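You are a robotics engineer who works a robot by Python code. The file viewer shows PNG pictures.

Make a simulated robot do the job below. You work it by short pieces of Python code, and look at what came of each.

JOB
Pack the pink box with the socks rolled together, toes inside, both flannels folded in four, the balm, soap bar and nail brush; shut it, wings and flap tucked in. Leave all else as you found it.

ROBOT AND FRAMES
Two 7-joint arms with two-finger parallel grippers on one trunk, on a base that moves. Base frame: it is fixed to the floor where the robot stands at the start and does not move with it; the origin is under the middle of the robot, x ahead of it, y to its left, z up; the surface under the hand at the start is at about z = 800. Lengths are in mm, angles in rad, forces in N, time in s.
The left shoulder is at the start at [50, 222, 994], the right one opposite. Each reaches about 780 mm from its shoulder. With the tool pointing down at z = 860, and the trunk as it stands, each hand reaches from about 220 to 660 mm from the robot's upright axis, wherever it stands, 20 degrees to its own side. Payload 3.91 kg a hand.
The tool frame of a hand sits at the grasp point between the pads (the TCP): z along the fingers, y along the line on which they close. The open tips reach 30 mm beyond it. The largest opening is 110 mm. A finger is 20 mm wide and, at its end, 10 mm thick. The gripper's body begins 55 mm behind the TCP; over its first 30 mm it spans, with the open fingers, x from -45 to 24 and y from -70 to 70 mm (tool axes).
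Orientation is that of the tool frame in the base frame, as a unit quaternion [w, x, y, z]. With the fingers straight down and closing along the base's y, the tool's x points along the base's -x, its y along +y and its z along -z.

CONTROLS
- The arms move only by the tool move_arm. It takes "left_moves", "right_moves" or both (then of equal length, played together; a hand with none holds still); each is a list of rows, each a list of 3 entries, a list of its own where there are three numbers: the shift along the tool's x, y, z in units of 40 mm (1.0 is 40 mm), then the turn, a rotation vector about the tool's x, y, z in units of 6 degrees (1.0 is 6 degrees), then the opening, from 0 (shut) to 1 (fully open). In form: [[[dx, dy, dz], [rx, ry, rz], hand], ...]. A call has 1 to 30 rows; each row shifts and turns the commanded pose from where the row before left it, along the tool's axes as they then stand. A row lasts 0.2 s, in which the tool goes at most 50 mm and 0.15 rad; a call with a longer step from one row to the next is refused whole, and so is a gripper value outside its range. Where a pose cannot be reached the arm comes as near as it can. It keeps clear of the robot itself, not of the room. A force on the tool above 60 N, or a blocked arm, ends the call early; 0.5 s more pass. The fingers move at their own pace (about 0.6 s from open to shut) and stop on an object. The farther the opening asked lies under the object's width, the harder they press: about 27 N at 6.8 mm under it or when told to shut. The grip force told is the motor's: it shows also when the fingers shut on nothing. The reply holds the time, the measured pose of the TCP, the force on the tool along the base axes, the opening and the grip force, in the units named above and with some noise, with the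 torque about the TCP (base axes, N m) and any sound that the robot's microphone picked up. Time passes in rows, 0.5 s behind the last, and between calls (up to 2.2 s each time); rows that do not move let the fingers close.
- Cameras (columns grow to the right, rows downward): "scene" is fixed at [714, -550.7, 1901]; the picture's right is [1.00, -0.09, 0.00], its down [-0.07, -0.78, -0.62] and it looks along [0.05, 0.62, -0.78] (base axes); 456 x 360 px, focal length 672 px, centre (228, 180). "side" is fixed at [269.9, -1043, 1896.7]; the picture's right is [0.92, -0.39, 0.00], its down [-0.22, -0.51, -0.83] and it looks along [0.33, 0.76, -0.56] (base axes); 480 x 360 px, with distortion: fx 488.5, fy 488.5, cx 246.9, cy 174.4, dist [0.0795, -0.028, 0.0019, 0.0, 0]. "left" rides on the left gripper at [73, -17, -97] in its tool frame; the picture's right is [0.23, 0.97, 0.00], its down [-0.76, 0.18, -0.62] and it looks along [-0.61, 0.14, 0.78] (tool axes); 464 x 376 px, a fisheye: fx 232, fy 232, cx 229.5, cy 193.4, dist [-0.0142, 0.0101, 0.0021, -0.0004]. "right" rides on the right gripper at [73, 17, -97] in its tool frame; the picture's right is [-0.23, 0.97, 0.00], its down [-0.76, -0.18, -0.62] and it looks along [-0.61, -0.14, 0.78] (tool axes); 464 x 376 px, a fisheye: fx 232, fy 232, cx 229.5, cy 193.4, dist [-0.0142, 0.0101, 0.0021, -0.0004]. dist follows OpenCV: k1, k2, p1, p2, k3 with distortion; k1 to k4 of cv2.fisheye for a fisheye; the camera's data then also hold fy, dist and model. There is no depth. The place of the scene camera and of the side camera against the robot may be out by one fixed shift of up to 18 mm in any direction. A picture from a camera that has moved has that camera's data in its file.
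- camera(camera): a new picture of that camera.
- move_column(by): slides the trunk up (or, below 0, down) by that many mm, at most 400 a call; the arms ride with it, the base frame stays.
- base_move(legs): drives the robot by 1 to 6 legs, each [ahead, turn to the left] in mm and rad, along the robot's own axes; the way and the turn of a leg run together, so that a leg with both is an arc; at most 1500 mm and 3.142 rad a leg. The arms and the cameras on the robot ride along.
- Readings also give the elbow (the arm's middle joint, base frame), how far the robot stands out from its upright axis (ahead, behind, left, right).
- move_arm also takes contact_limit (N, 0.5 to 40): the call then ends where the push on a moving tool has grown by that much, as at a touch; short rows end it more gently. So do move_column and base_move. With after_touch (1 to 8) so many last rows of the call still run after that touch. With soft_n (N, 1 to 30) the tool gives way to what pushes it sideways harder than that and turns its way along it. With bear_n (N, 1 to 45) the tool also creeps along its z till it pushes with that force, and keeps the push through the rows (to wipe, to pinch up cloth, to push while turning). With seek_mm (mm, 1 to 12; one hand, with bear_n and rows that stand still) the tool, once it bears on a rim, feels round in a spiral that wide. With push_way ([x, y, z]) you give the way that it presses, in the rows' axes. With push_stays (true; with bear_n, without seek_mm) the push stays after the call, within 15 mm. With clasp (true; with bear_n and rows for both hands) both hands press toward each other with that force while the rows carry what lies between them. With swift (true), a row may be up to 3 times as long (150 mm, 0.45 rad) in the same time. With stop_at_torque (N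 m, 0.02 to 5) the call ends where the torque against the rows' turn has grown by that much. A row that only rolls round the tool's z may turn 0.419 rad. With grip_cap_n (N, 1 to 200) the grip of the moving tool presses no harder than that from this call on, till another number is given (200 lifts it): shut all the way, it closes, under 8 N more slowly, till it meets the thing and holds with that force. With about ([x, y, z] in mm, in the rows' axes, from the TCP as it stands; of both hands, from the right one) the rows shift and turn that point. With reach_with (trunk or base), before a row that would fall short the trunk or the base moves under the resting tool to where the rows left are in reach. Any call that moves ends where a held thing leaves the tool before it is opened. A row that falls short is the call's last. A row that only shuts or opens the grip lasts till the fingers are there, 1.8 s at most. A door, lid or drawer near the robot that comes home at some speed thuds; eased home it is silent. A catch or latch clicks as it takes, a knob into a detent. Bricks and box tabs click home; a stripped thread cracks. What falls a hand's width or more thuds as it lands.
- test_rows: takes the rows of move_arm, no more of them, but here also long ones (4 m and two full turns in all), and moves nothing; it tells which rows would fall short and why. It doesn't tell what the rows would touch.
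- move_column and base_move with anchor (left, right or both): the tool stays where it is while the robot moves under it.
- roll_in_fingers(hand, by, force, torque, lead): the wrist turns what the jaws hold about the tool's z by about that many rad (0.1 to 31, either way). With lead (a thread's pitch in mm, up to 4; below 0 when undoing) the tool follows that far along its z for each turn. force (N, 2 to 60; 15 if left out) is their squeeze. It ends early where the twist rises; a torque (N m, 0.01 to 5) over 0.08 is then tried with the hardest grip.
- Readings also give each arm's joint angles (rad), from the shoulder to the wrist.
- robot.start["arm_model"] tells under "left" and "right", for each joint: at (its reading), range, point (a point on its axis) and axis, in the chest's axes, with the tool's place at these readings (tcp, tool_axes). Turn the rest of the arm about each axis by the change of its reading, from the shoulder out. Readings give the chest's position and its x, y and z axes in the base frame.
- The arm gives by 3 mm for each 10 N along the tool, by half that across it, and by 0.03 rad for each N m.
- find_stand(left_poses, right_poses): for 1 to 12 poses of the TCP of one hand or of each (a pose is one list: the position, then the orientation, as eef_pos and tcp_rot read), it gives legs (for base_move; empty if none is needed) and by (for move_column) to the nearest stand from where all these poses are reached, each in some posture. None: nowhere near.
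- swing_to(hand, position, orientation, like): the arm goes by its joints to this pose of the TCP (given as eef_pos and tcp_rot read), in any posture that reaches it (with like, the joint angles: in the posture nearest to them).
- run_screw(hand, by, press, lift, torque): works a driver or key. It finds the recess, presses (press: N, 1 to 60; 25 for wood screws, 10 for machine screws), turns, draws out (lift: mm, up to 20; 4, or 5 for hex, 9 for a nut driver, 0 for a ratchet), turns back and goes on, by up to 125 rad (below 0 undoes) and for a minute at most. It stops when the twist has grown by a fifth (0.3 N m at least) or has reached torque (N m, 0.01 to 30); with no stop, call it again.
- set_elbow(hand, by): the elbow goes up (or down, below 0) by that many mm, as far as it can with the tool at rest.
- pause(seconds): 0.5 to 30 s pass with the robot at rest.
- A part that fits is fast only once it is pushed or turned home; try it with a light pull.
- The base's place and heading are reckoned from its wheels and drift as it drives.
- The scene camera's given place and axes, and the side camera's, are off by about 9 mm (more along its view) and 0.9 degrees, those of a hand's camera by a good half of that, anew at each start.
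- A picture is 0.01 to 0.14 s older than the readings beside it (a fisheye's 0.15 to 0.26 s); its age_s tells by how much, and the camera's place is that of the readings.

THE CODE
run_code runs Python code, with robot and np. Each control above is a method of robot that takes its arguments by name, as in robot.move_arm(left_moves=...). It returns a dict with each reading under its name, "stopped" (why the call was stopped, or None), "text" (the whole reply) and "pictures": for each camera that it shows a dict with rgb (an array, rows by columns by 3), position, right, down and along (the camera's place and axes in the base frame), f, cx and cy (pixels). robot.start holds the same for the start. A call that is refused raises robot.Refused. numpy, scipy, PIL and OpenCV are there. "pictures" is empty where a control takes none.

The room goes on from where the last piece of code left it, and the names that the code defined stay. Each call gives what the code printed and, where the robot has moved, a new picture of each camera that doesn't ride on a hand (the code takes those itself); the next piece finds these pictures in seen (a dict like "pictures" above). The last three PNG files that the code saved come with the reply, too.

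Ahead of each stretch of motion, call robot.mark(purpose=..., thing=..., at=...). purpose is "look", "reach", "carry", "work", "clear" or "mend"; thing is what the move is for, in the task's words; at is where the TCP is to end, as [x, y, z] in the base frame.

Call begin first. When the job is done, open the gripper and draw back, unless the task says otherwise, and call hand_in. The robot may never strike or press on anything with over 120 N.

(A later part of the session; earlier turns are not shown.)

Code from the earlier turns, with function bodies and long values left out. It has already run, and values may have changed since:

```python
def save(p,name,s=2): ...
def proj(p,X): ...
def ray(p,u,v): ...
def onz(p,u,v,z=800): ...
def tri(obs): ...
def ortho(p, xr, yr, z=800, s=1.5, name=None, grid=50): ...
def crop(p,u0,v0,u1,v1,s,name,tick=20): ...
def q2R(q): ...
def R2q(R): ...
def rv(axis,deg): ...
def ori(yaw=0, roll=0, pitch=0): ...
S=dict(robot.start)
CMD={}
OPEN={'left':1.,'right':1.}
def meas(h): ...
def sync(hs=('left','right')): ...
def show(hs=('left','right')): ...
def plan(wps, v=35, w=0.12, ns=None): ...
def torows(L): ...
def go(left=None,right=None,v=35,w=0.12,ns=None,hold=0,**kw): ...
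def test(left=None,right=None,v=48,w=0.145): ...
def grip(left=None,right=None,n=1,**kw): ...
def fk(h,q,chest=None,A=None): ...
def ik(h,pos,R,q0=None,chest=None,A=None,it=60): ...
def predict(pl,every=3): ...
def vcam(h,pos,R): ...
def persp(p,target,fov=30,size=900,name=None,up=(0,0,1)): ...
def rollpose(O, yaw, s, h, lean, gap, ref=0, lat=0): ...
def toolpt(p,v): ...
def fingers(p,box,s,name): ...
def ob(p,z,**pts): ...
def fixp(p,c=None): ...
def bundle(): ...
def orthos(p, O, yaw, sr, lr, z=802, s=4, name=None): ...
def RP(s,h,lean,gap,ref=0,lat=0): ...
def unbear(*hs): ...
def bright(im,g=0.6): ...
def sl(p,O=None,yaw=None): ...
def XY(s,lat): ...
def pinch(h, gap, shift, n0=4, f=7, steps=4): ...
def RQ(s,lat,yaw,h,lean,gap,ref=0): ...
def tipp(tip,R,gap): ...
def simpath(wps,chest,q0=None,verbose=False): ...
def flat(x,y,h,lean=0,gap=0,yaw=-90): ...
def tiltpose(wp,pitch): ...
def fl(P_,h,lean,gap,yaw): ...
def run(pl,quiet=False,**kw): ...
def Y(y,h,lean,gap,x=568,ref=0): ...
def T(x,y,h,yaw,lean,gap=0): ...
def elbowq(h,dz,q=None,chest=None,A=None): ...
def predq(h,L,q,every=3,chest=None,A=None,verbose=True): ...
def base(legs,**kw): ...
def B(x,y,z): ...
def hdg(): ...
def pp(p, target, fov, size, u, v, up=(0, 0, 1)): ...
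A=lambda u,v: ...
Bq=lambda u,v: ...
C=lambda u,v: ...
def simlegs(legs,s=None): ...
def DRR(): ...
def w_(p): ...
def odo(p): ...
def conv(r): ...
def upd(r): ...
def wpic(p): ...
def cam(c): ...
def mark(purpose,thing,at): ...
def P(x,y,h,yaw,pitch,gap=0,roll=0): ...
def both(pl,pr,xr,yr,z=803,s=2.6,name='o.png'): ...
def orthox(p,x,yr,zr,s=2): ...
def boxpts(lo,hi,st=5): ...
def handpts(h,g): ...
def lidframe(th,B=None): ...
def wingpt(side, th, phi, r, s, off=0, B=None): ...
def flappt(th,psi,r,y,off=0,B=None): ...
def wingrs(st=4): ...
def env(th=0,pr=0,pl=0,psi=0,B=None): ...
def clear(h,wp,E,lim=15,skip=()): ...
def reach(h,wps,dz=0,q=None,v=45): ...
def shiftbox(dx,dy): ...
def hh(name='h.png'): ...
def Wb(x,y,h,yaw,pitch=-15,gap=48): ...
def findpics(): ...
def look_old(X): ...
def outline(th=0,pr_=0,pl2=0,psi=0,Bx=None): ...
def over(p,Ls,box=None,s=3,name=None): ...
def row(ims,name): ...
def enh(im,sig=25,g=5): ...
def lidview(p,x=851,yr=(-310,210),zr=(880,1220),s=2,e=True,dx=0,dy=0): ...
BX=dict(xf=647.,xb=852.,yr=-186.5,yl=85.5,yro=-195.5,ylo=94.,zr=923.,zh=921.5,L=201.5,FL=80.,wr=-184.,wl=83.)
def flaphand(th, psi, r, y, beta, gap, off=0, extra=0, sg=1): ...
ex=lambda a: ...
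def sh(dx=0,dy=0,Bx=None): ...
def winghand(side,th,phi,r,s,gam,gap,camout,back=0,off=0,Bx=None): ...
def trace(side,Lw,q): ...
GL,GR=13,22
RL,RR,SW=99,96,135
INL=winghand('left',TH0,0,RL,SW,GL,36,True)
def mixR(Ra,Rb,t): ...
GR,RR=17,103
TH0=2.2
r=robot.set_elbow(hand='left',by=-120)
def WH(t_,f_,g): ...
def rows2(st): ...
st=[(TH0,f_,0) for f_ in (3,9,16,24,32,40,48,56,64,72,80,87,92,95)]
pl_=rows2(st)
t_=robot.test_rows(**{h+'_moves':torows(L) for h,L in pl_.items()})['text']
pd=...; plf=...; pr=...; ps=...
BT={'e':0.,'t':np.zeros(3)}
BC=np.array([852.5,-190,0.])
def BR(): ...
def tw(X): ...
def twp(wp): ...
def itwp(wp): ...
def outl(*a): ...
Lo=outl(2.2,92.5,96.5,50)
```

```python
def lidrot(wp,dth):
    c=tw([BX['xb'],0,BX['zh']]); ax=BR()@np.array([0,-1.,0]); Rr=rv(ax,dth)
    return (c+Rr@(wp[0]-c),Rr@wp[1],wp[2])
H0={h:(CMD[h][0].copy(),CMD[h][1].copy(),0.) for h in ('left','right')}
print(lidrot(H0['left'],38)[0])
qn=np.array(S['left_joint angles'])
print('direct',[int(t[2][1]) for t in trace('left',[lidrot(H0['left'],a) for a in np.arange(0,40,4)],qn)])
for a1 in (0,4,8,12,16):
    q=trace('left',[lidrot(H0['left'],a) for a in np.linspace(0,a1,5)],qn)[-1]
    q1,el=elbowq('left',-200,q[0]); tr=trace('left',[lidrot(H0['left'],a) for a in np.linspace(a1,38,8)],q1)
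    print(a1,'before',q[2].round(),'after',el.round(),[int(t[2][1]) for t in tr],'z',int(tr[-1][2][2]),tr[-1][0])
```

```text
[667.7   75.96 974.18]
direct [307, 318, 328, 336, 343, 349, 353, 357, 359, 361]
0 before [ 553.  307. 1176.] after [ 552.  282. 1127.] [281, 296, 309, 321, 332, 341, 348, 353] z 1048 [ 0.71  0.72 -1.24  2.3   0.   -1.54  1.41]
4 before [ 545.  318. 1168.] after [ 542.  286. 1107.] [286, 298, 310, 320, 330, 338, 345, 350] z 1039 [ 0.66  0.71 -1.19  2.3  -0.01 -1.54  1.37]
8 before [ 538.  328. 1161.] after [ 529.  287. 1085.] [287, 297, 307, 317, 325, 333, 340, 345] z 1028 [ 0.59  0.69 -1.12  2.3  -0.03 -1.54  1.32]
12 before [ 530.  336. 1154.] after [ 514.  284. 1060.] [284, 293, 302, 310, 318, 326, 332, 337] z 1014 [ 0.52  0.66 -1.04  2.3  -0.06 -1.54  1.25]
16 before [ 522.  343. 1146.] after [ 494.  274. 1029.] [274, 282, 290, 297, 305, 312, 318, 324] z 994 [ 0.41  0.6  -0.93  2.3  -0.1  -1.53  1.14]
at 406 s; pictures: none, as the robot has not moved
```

```python
mark('work','lid and wings of the pink box',lidrot(H0['left'],38)[0])
r=robot.set_elbow(hand='left',by=-50); upd(r); show(['left'])
def lidrows(angs): return {h:[(CMD[h][0],CMD[h][1],0.)]+[lidrot(H0[h],a) for a in angs] for h in H0}
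tr=trace('left',[lidrot(H0['left'],a) for a in np.arange(0,40,2)],np.array(S['left_joint angles'])); ys=[int(t[2][1]) for t in tr]; print(ys)
a1=max(2*i for i,y in enumerate(ys) if y<=321); print(a1)
run(lidrows(np.linspace(0,a1,5)[1:]))
pr=cam('right'); plf=cam('left'); ps=cam('scene'); pd=cam('side')
Lo=outl(2.2+a1,93,96.5,50); row([over(plf,Lo,(120,0,360,200),4),over(pr,Lo,(120,0,360,200),4)],'h.png')
over(pd,Lo,(190,130,340,320),6,'d.png')
```

```text
left p [ 741.8   74.9 1083.6] err [0.87 1.12 2.03] 0.4deg F [-1.91, -0.13, 0.0] gap 2.0 gF 27.0 
   q [ 1.18  0.43 -0.89  1.72  0.98 -1.97  1.03] elb [551.9, 281.4, 1129.0]
t 406.7 stopped None out [540.0, 290.0, 400.0, 430.0] chest [247.0, -54.9, 1224.2] {'stops so far': 1}
[281, 287, 292, 297, 302, 307, 312, 316, 321, 325, 329, 332, 336, 339, 342, 345, 347, 349, 351, 353]
16
left p [ 701.4   76.  1044.7] err [-0.05  1.04  2.22] 0.2deg F [-3.35, -1.18, 2.3] gap 2.0 gF 27.5 
   q [ 1.09  0.63 -1.09  2.11  0.78 -1.75  1.27] elb [517.8, 332.7, 1114.0]
right p [ 694.3 -171.6 1043.4] err [-1.33  1.49  1.28] 0.5deg F [0.33, 0.89, 7.0] gap 2.0 gF 27.0 
   q [ 1.21  0.68 -1.27  2.18 -2.39  1.71  1.43] elb [532.3, -444.3, 1142.0]
t 407.9 stopped None out [480.0, 290.0, 450.0, 460.0] chest [246.7, -54.6, 1223.1] {"left joints allow a turn about the tool's z of": [4.887, -2.094], "right joints allow a turn about the tool's z of": [2.094, -5.061], 'stops so far': 1}
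at 408 s; pictures: scene, side, h.png, d.png
```

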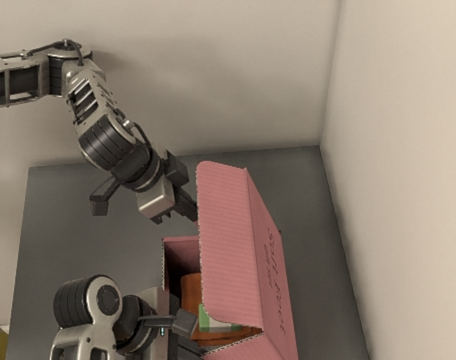

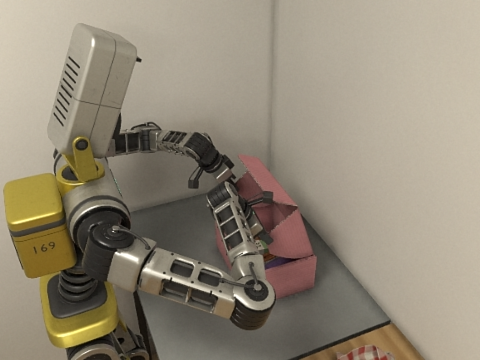

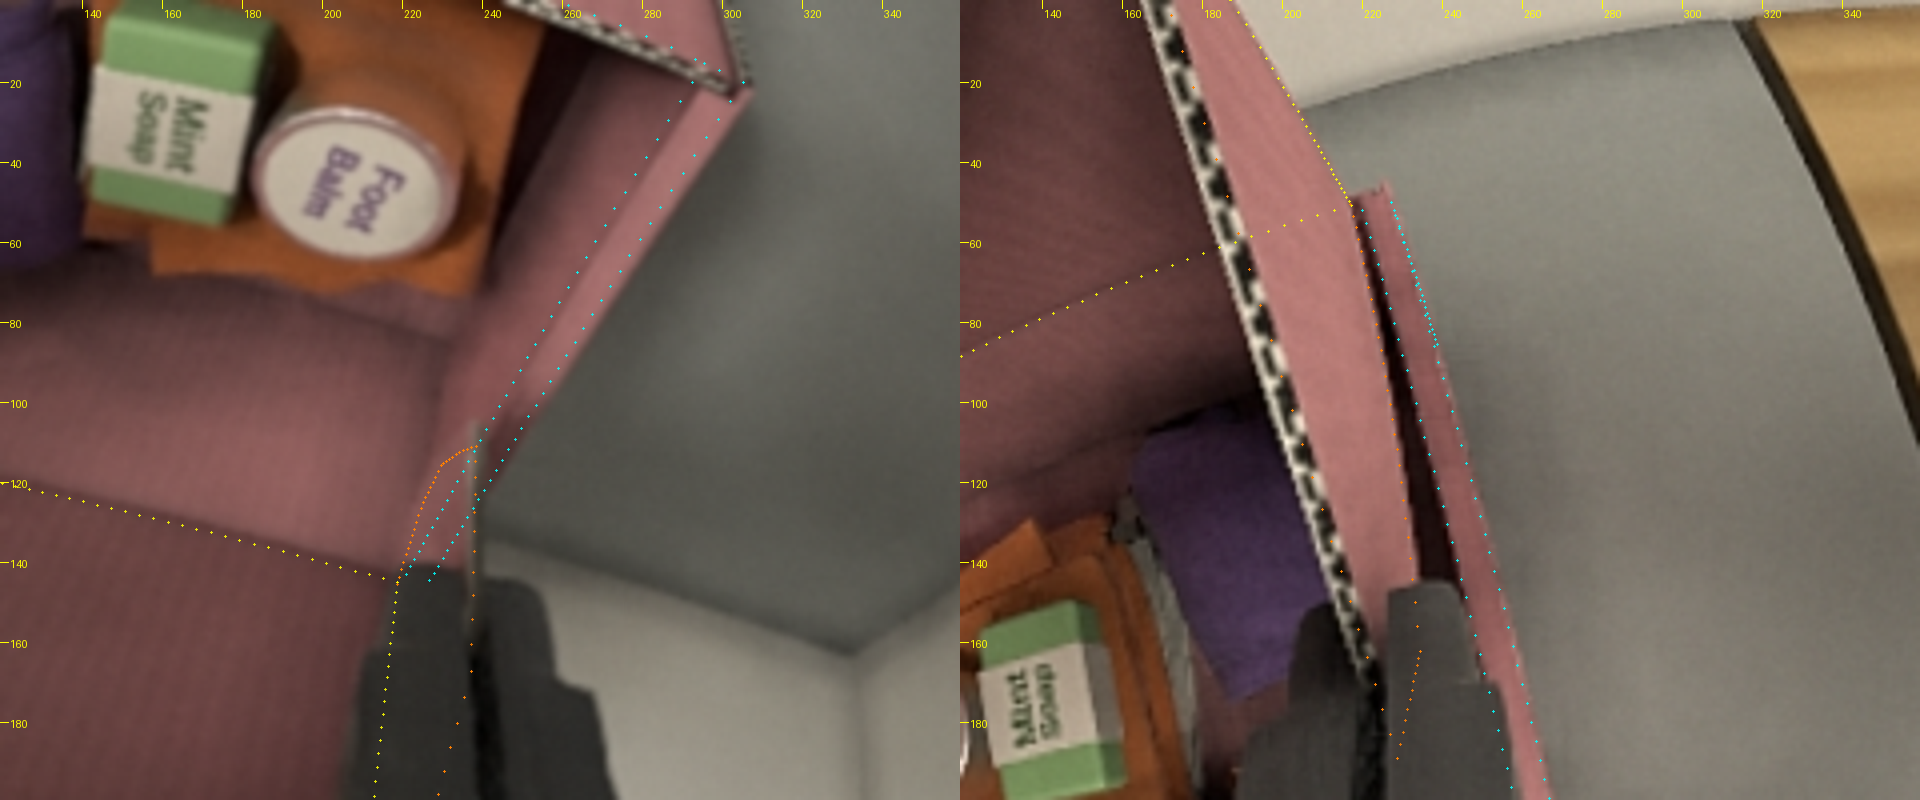

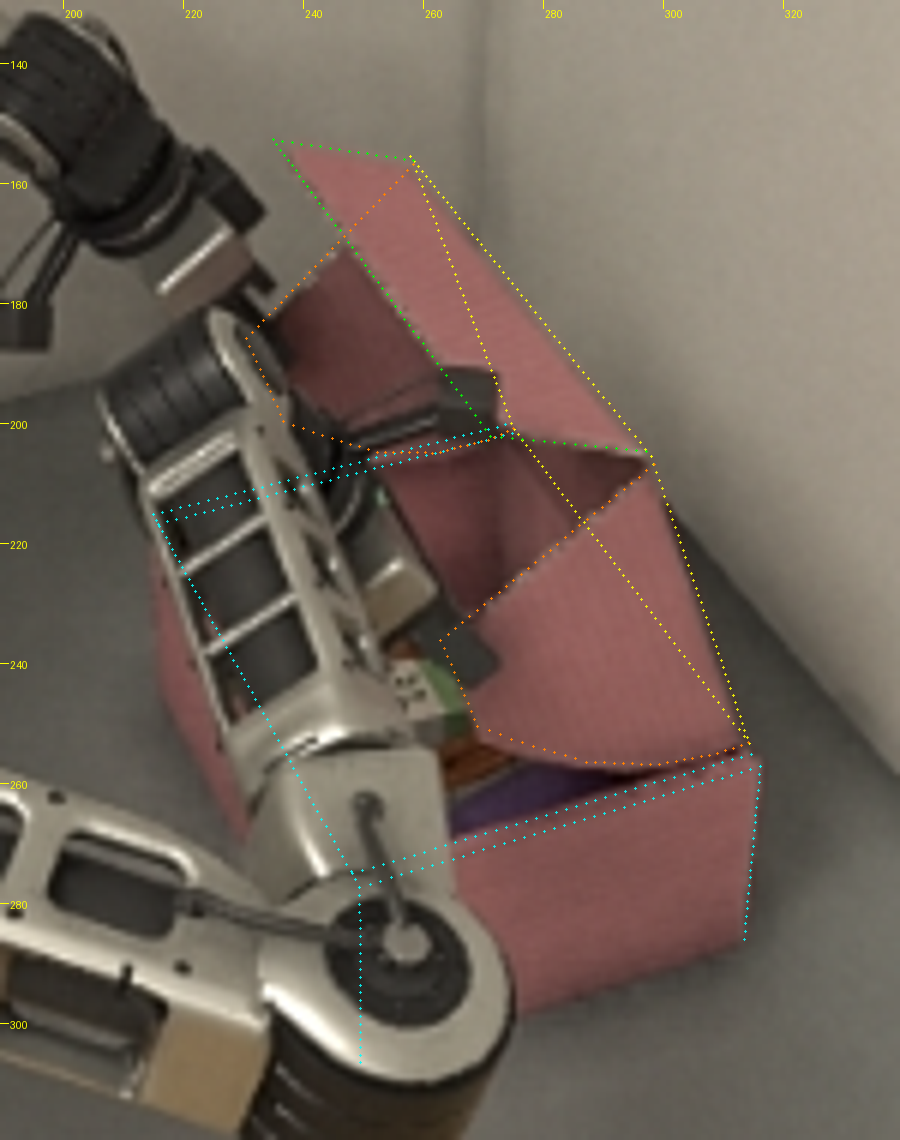

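```python
r=robot.set_elbow(hand='left',by=-110); upd(r); show(['left'])
tr=trace('left',[lidrot(H0['left'],a) for a in np.arange(16,40,2)],np.array(S['left_joint angles'])); ys=[int(t[2][1]) for t in tr]; print(ys)
a2=max(16+2*i for i,y in enumerate(ys) if y<=318); print(a2)
angs=np.linspace(16,a2,6)[1:]
pl_={h:[(CMD[h][0],CMD[h][1],0.)]+[(lidrot(H0[h],a)[0]+[0,0,(a-16)/22*1.5],lidrot(H0[h],a)[1],0.) for a in angs] for h in H0}
t_=robot.test_rows(**{h+'_moves':torows(L) for h,L in pl_.items()})['text']; print(t_)
if 'every' in t_:
    run(pl_)
    pr=cam('right'); plf=cam('left'); ps=cam('scene'); pd=cam('side')
    Lo=outl(2.2+a2,93,96.5,50); row([over(plf,Lo,(120,0,360,200),4),over(pr,Lo,(120,0,360,200),4)],'h.png')
    over(pd,Lo,(190,130,340,320),6,'d.png')
```

```text
left p [ 701.6   75.8 1044.5] err [0.15 0.84 2.02] 0.3deg F [-3.25, -1.28, 2.0] gap 2.0 gF 27.1 
   q [ 0.72  0.36 -0.65  2.11  0.43 -2.    0.89] elb [491.2, 263.6, 1020.0]
t 409.1 stopped None out [480.0, 290.0, 380.0, 460.0] chest [246.8, -54.9, 1222.4] {'stops so far': 1}
[267, 272, 278, 283, 288, 293, 298, 303, 307, 312, 316, 319]
36
every row is in reach
left p [669.8  77.3 985. ] err [0.14 1.4  2.77] 0.1deg F [-4.29, 0.36, 2.4] gap 2.0 gF 26.9 
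   q [ 0.4   0.55 -0.85  2.31 -0.05 -1.58  1.06] elb [404.0, 312.9, 988.0]
right p [ 662.5 -170.1  983.4] err [-1.37  2.05  0.98] 1.1deg F [-0.01, 5.2, 5.1] gap 2.0 gF 27.3 
   q [ 1.62  0.55 -2.2   2.33 -2.87  1.57  2.18] elb [565.5, -412.5, 1225.0]
t 411.3 stopped None out [460.0, 290.0, 440.0, 430.0] chest [246.4, -54.5, 1223.8] {"left joints allow a turn about the tool's z of": [5.411, -1.745], "right joints allow a turn about the tool's z of": [0.873, -5.585], 'stops so far': 1}
at 411 s; pictures: scene, side, h.png, d.png
```

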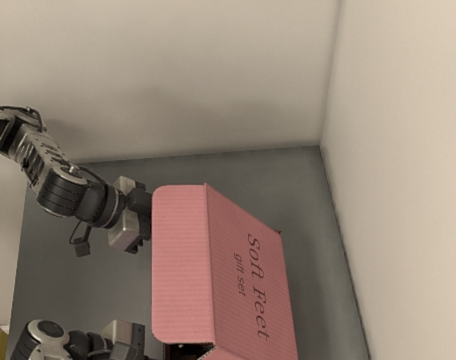

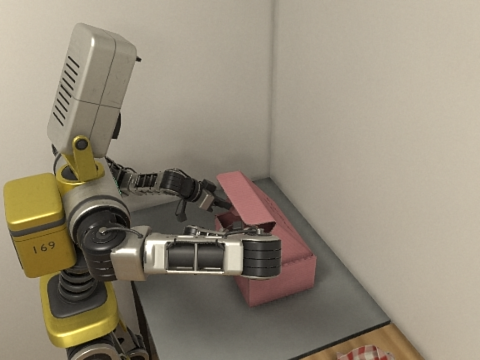

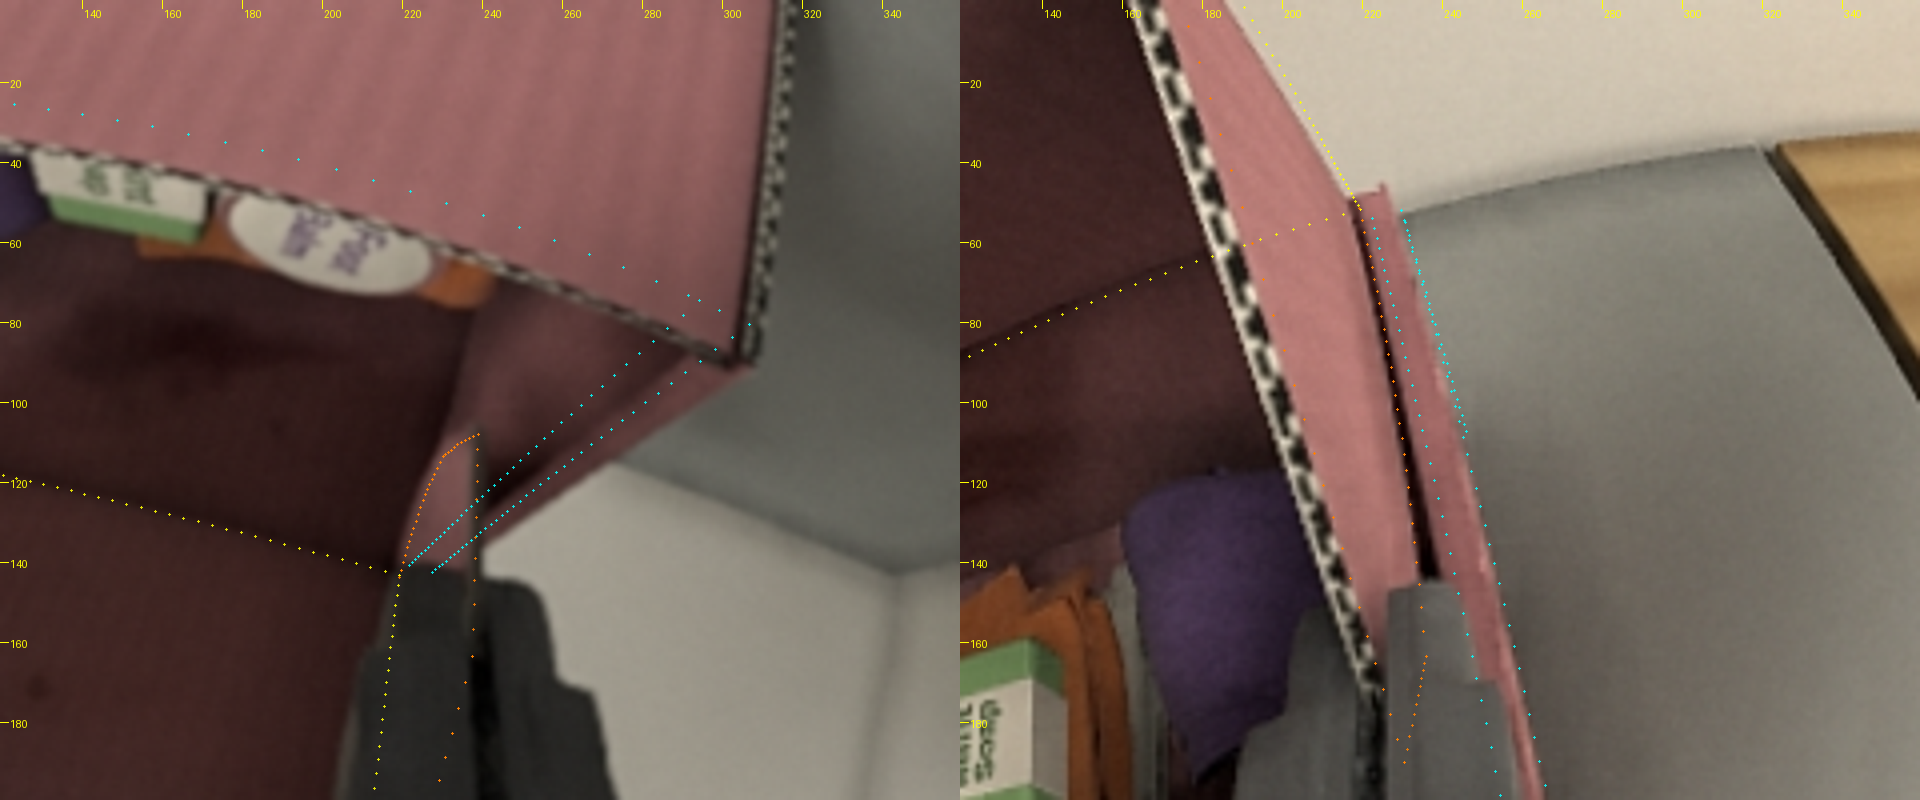

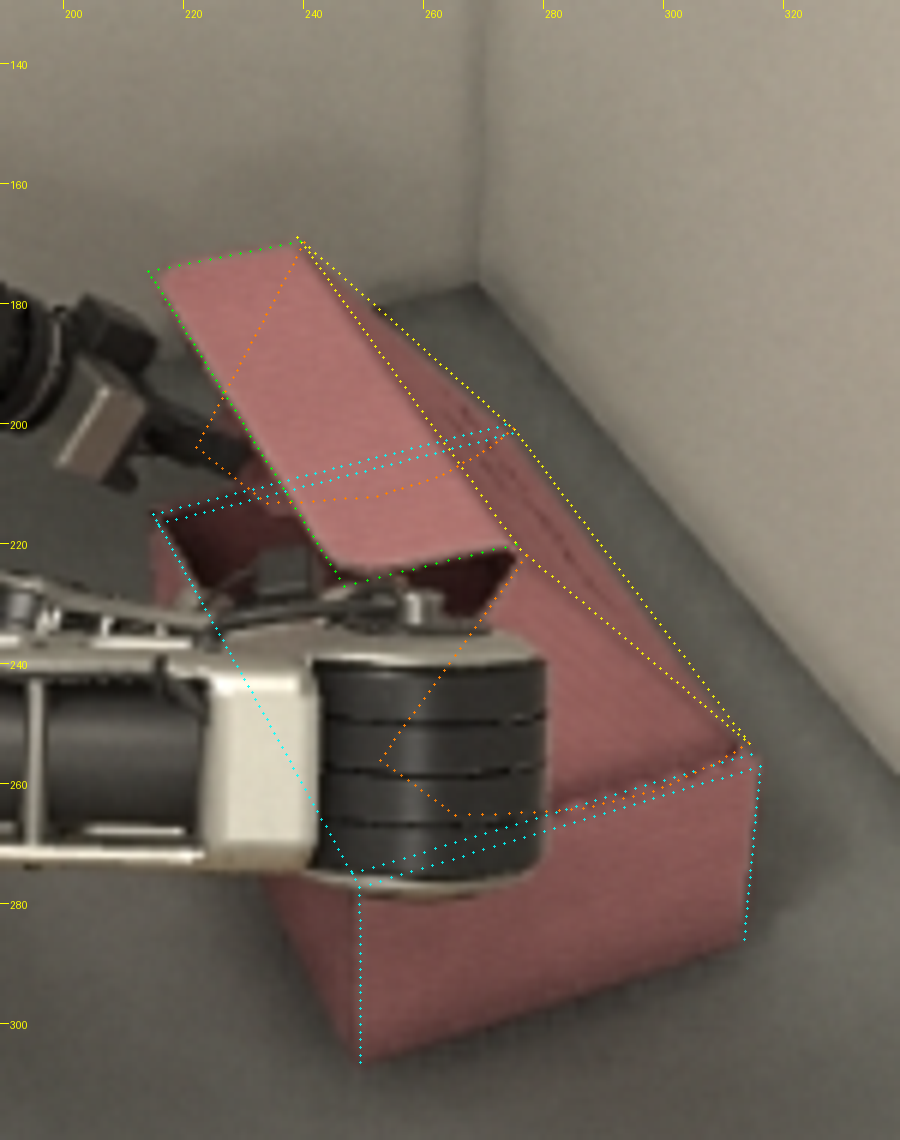

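```python
pL,RLm=CMD['left']; pR,RRm=CMD['right']
mark('clear','wings of the pink box',pL)
run({'left':[(pL,RLm,0),(pL+[0,2,0],RLm,12/110),(pL+[0,4,0],RLm,22/110),(pL+[0,6,0],RLm,32/110)],
     'right':[(pR,RRm,0),(pR+[0,-1,0],RRm,12/110),(pR+[0,-2,0],RRm,20/110),(pR+[0,-3,0],RRm,26/110)]})
pr=cam('right'); plf=cam('left'); ps=cam('scene'); pd=cam('side')
Lo=outl(38.2,90,90,50); row([over(plf,Lo,(0,0,464,300),2),over(pr,Lo,(0,0,464,300),2)],'h.png')
over(pd,Lo,(190,130,340,320),6,'d.png'); over(ps,Lo,(120,160,320,360),5,'s.png')
```

```text
left p [670.1  82.8 983.6] err [0.44 0.9  1.37] 0.2deg F [-3.14, -0.99, -0.4] gap 32.0 gF 0.1 
   q [ 0.39  0.57 -0.84  2.31 -0.04 -1.56  1.06] elb [401.2, 319.0, 990.0]
right p [ 662.8 -174.5  981.7] err [-1.07  0.65 -0.72] 0.3deg F [-1.06, 1.04, 2.1] gap 26.0 gF 0.1 
   q [ 1.62  0.56 -2.2   2.33 -2.87  1.57  2.17] elb [563.4, -416.5, 1224.0]
t 412.3 stopped None out [460.0, 290.0, 440.0, 440.0] chest [246.9, -55.0, 1223.8] {"left joints allow a turn about the tool's z of": [5.411, -1.745], "right joints allow a turn about the tool's z of": [0.873, -5.585], 'stops so far': 1}
at 412 s; pictures: scene, side, h.png, d.png, s.png
```

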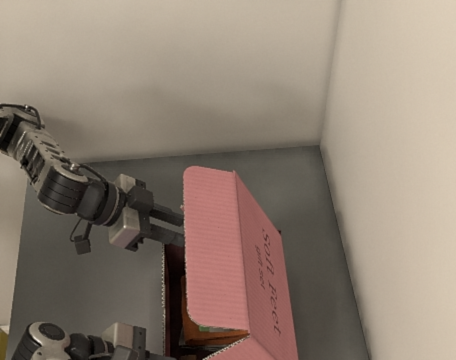

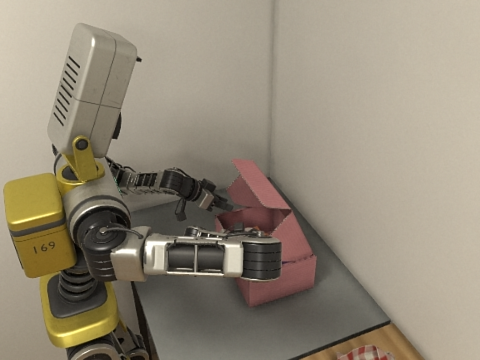

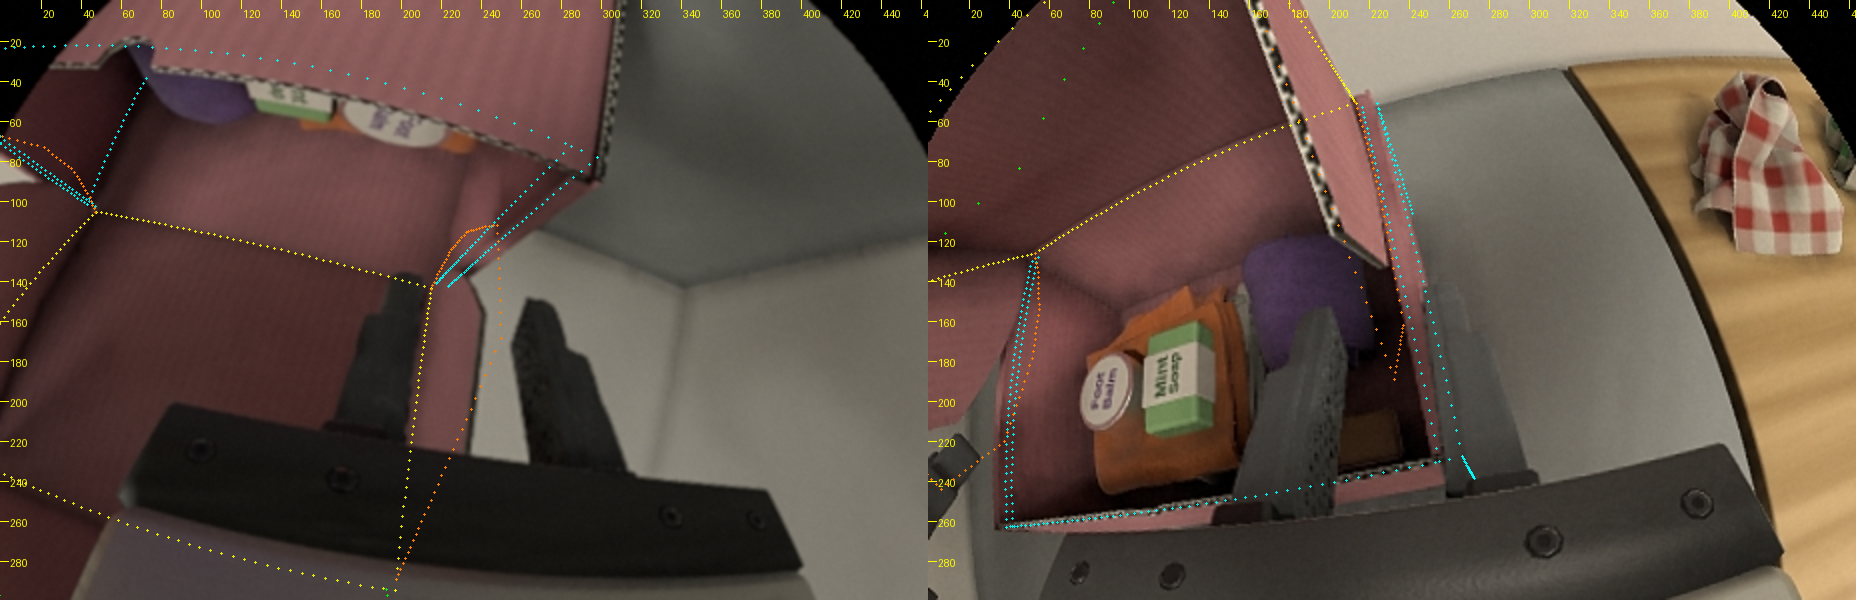

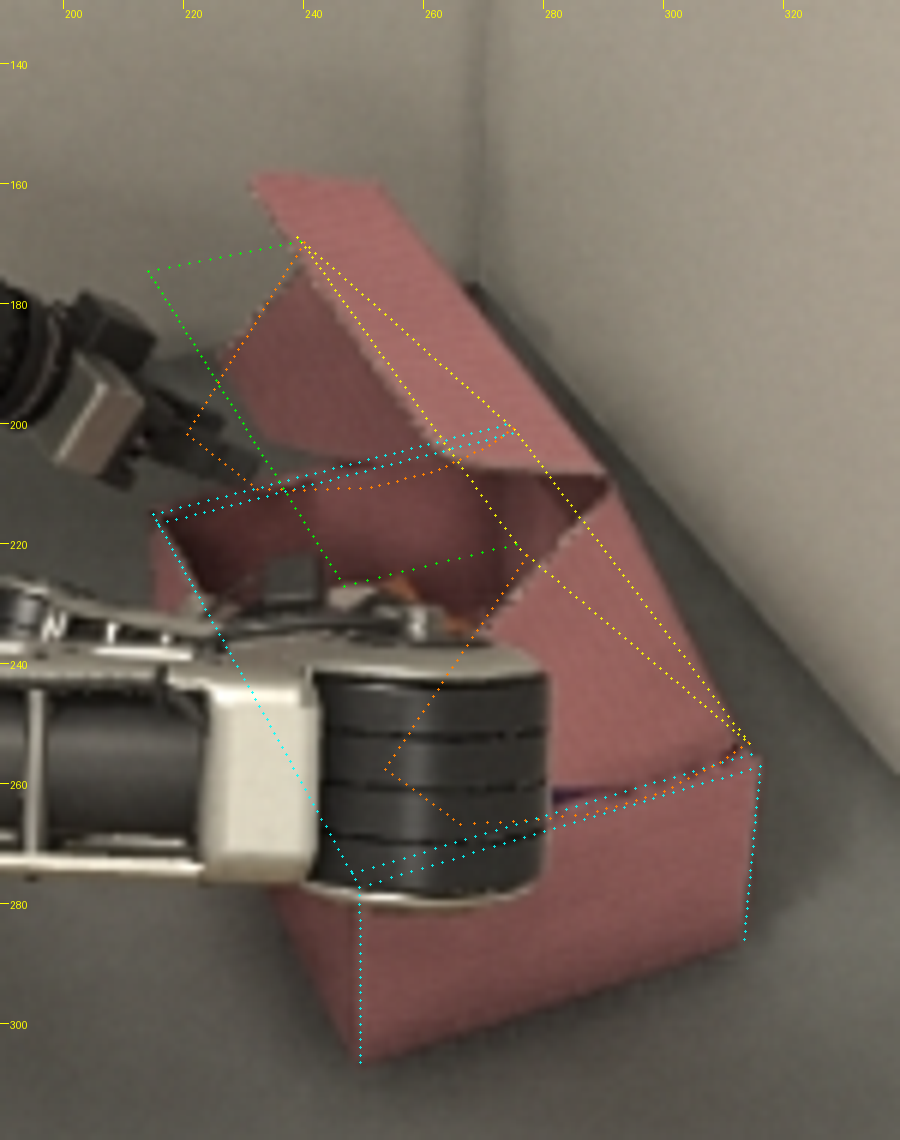

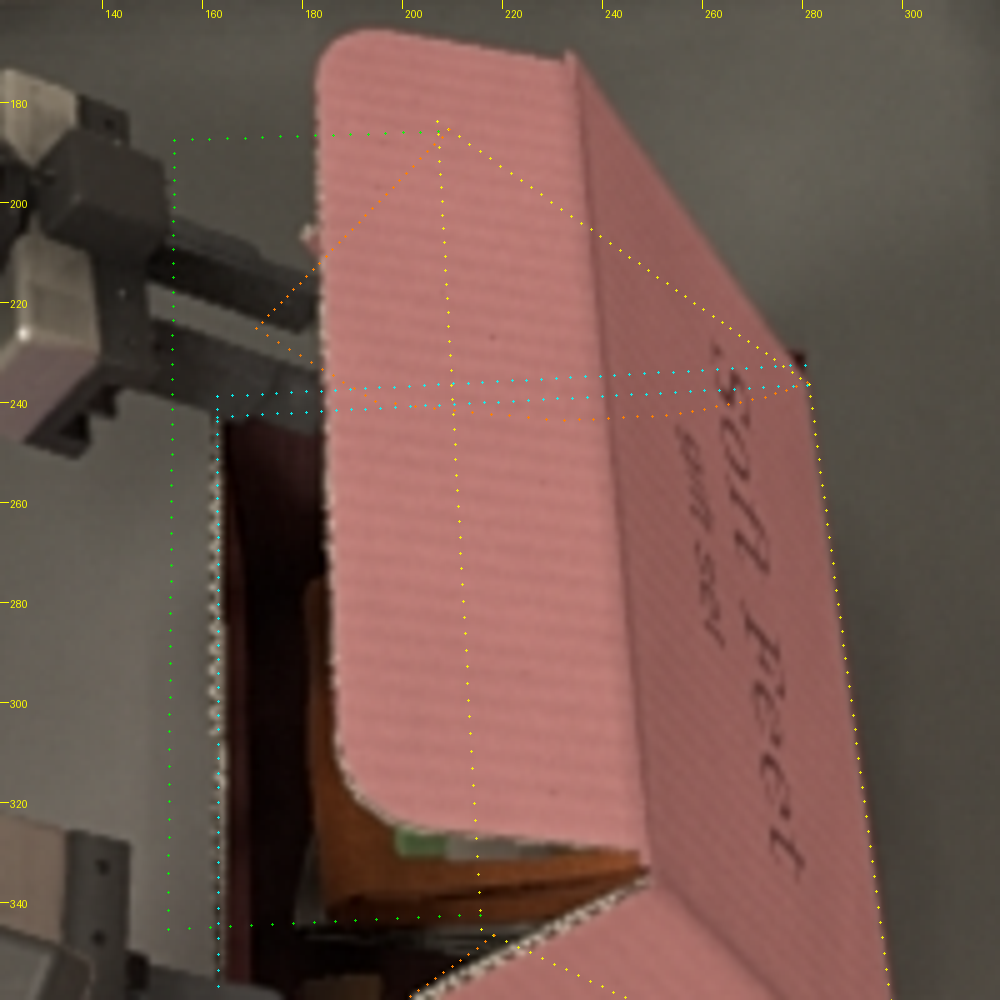

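```python
Lo=outl(24,89.5,89.5,49); row([over(plf,Lo,(0,0,464,300),2),over(pr,Lo,(0,0,464,300),2)],'h.png')
over(pd,Lo,(190,130,340,320),6,'d.png'); over(ps,Lo,(120,160,320,360),5,'s.png')
# front wall's top edge: planes through each camera and the edge
def edgeplane(p,uvs):
    D=np.array([ray(p,u,v) for u,v in uvs]); n=np.linalg.svd(D)[2][-1]; return n,n@p['position']
obs=[edgeplane(plf,[(100,37),(160,47),(220,63),(292,89)]),edgeplane(pr,[(40,261),(100,253),(150,245),(210,235),(245,230)]),edgeplane(ps,[(162.5,246),(162.3,290),(163,330),(163,358)])]
for y in (-150,-50,50):
    A=np.array([[n[0],n[2]] for n,c in obs]); b=np.array([c-n[1]*y for n,c in obs]); x=np.linalg.lstsq(A,b,rcond=None)[0]; print(y,x,A@x-b,'model x',tw([647,y,923])[0])
print(plf['position'],pr['position'])
```

```text
-150 [649.01 924.61] [-0.2   0.78 -0.67] model x 648.277098508871
-50 [651.95 925.1 ] [-0.29  1.14 -0.97] model x 651.243722917382
50 [654.88 925.59] [-0.38  1.49 -1.28] model x 654.2103473258932
[548.45  56.46 993.47] [ 623.43 -194.41 1092.68]
at 412 s; pictures: h.png, d.png, s.png
```

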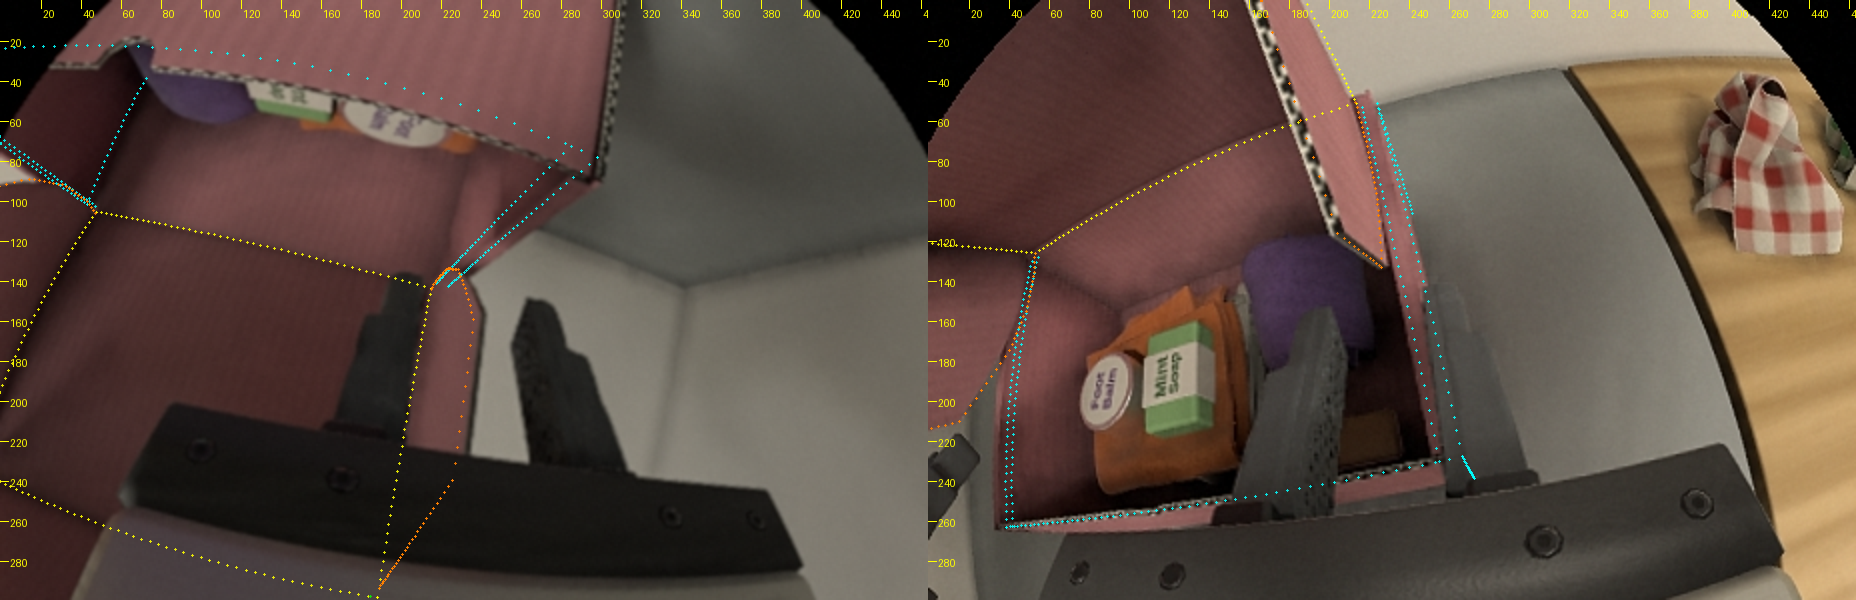

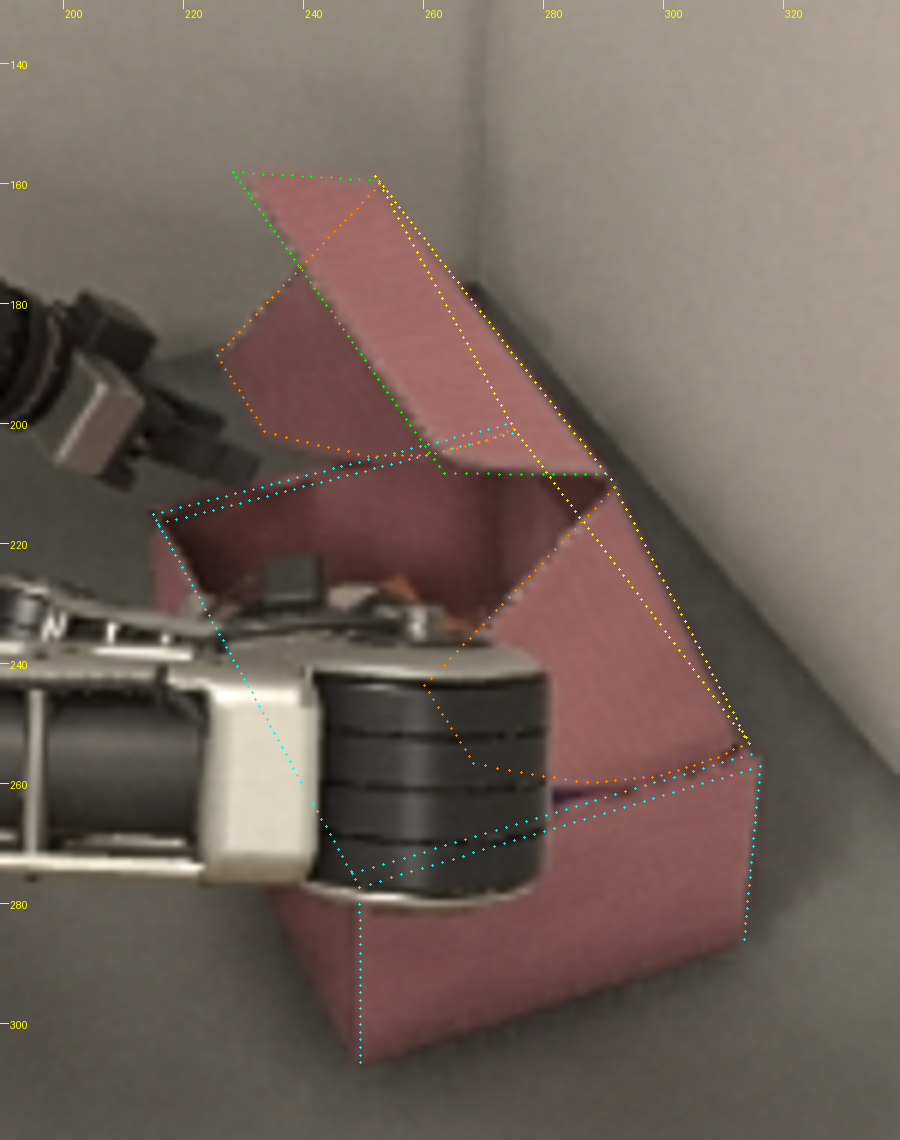

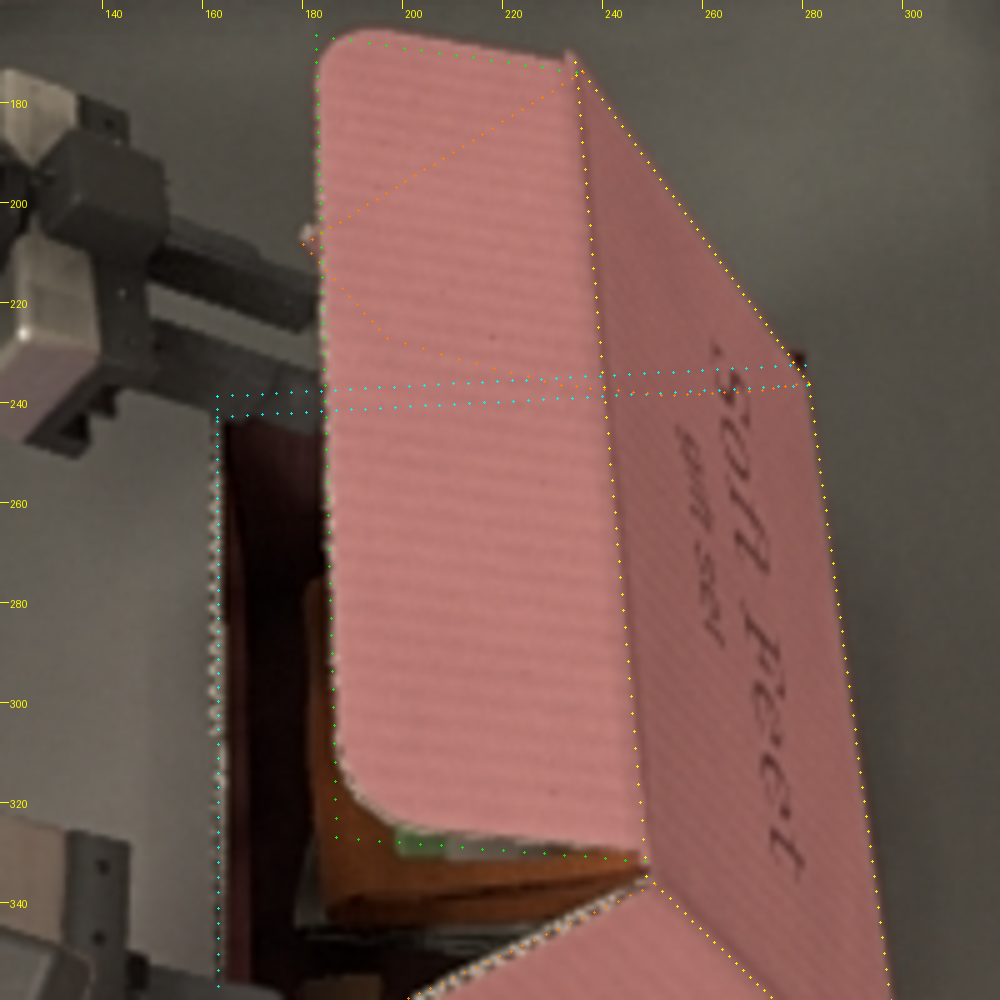

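```python
BX['xf']=647.5; BX['zr']=925.
YV=-50.5
def tiltR(tau,yaw=-90): return rv([0,1,0],-tau)@ori(yaw)
def vtau(th,psi,b,g,y=YV):
    Bp,d,m=flappt(th,psi,b,y,1.4); o,u,n=lidframe(th)
    f_=lambda t: (Bp+g*np.array([np.cos(np.radians(t)),0,np.sin(np.radians(t))])-o)@(-n)-1.4
    from scipy.optimize import brentq
    try: return brentq(f_,-30,min(70,th+20))
    except Exception: return -30
def vpose(th,psi,b,g,tau,lift=0,y=YV):
    Bp,d,m=flappt(th,psi,b,y,1.4); nu=th+psi-90; t=np.radians(tau)
    Bp=Bp+m*(lift+10*max(0,np.sin(np.radians(tau-nu))))
    return twp(tipp(Bp+g/2*np.array([np.cos(t),0,np.sin(t)]),tiltR(tau),g))
VP=[(24,49,0),(30,54,0),(36,61,0),(41,69,6),(45,78,6),(48.5,87,5),(51.5,96,3),(54,103,1),(56.5,108,-1),(59,111,-2),(63,112,-2),(67,111,-2),(70.5,109,-2)]
bV,gV=50,60
VW=[]
for th,psi,ex_ in VP:
    tau=max(0,vtau(th,psi,bV,gV)+ex_); VW.append(vpose(th,psi,bV,gV,tau))
    print(th,psi,'tau %.1f'%tau,'edge',flappt(th,psi,80,0)[0][[0,2]].round(),clear('left',itwp(VW[-1]),env(th,89.5,89.5,psi),8))
E1=env(24,89.5,89.5,49)
def TL(x,y,z,tau,yaw,g): return tipp((x,y,z),tiltR(tau,yaw),g)
WL=[TL(668,62,988,47,0,34),TL(640,0,1065,31,-32,44),TL(668,-38,1150,12,-70,56),vpose(24,49,bV,gV,1,14),vpose(24,49,bV,gV,0,0)]
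pR,RRm=CMD['right']; RF=P(694,-266,180,-271.7,15,76)
WR=[(pR-RRm[:,2]*25+[0,-22,0],mixR(RRm,RF[1],.06),30/110),tipp((655,-240,992),mixR(RRm,RF[1],.36),48),tipp((668,-260,995),mixR(RRm,RF[1],.7),66),tipp((688,-266,985),mixR(RRm,RF[1],.95),76),RF]
pl_=plan({'left':WL,'right':WR},42,0.14,[2,5,5.5,3.5,2]); print(len(pl_['left']))
for h in ('left','right'):
    print(h,[(i,c_) for i,wp in enumerate(pl_[h]) for c_ in [clear(h,itwp(wp),E1,14)] if c_])
q_=predq('left',pl_['left'],np.array(S['left_joint angles']),every=3); predq('left',VW,q_,every=4)
predq('right',pl_['right'],np.array(S['right_joint angles']),every=6)
print(robot.test_rows(**{h+'_moves':torows(L) for h,L in pl_.items()})['text'])
```

```text
24 49 tau 0.0 edge [ 694. 1129.] ['f-/flap 1']
30 54 tau 0.0 edge [ 672. 1104.] ['f-/flap 1']
36 61 tau 0.0 edge [ 655. 1075.] ['f+/lid 6', 'f-/flap 2']
41 69 tau 9.5 edge [ 645. 1046.] ['f+/lid 5', 'f-/flap 2']
45 78 tau 17.5 edge [ 643. 1020.] ['f+/lid 5', 'f-/flap 2']
48.5 87 tau 22.2 edge [646. 998.] ['f+/lid 4', 'f-/flap 2']
51.5 96 tau 23.2 edge [652. 979.] ['f+/lid 3', 'f-/flap 2']
54 103 tau 22.2 edge [658. 966.] ['f+/lid 3', 'f-/flap 2']
56.5 108 tau 20.9 edge [663. 956.] ['f+/lid 2', 'f-/flap 2']
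59 111 tau 21.1 edge [666. 946.] ['f+/lid 2', 'f-/flap 2']
63 112 tau 24.6 edge [666. 933.] ['f+/lid 1', 'f-/flap 2']
67 111 tau 29.1 edge [664. 920.] ['f+/lid 2', 'f-/flap 2']
70.5 109 tau 33.5 edge [662. 909.] ['f+/lid 0', 'f-/flap 2']
19
left [(15, ['f-/flap 13']), (17, ['f-/flap 10']), (18, ['f-/flap 1'])]
right []
left 0 q [ 0.38  0.57 -0.84  2.31 -0.04 -1.56  1.06] e 0.000 elb [401. 318. 989.] wr [ 522.   81. 1101.]
left 3 q [ 0.56  0.44 -0.88  2.39  0.13 -1.9   0.87] e 0.000 elb [449. 282. 996.] wr [ 508.   52. 1161.]
left 6 q [ 1.18  0.43 -1.19  2.31  0.79 -1.99  1.05] e 0.001 elb [ 552.  279. 1124.] wr [ 519.   13. 1231.]
left 9 q [ 1.41  0.33 -1.13  2.1   1.18 -1.99  0.75] e 0.001 elb [ 578.  251. 1187.] wr [ 553.  -12. 1304.]
left 12 q [ 1.58  0.24 -1.12  1.77  1.42 -1.99  0.28] e 0.001 elb [ 586.  224. 1237.] wr [ 611.  -34. 1363.]
left 15 q [ 1.64  0.1  -1.17  1.21  1.42 -1.93 -0.42] e 0.001 elb [ 590.  183. 1251.] wr [ 730.  -43. 1362.]
left 18 q [ 1.62  0.05 -1.2   1.06  1.43 -1.92 -0.62] e 0.000 elb [ 591.  168. 1247.] wr [ 758.  -46. 1344.]
  worst 0.007 elb min [401. 165. 989.] max [ 591.  318. 1256.] qmin [ 0.38  0.04 -1.2   1.03 -0.04 -1.99 -0.63] qmax [ 1.66  0.57 -0.84  2.39  1.44 -1.56  1.06]
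left 0 q [ 1.62  0.05 -1.2   1.06  1.43 -1.92 -0.62] e 0.000 elb [ 591.  168. 1247.] wr [ 758.  -46. 1344.]
left 4 q [ 1.43  0.27 -1.31  1.77  1.17 -1.76 -0.21] e 0.000 elb [ 582.  233. 1188.] wr [ 634.  -42. 1257.]
left 8 q [ 1.35  0.3  -1.4   1.82  1.02 -1.66 -0.17] e 0.000 elb [ 576.  240. 1163.] wr [ 623.  -42. 1201.]
left 12 q [ 1.27  0.32 -1.57  1.98  0.68 -1.61  0.01] e 0.000 elb [ 567.  248. 1137.] wr [ 569.  -41. 1139.]
  worst 0.000 elb min [ 567.  168. 1137.] max [ 591.  248. 1247.] qmin [ 1.27  0.05 -1.57  1.06  0.68 -1.92 -0.62] qmax [ 1.62  0.32 -1.2   1.98  1.43 -1.61  0.01]
right 0 q [ 1.67  0.53 -2.25  2.32 -2.84  1.55  2.23] e 0.001 elb [ 567. -409. 1237.] wr [ 508. -167. 1091.]
right 6 q [ 1.77  0.83 -2.04  2.43 -2.37  1.46  2.33] e 0.000 elb [ 515. -481. 1257.] wr [ 526. -208. 1165.]
right 12 q [ 1.78  0.99 -1.87  2.16 -1.79  1.31  2.36] e 0.000 elb [ 481. -512. 1255.] wr [ 610. -258. 1208.]
right 18 q [ 1.67  1.   -1.8   1.8  -1.36  1.22  2.36] e 0.000 elb [ 480. -514. 1237.] wr [ 692. -323. 1193.]
  worst 0.001 elb min [ 477. -515. 1237.] max [ 567. -409. 1258.] qmin [ 1.67  0.53 -2.25  1.8  -2.84  1.22  2.23] qmax [ 1.79  1.01 -1.8   2.44 -1.36  1.57  2.36]
every row is in reach
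at 412 s; pictures: scene, side
```

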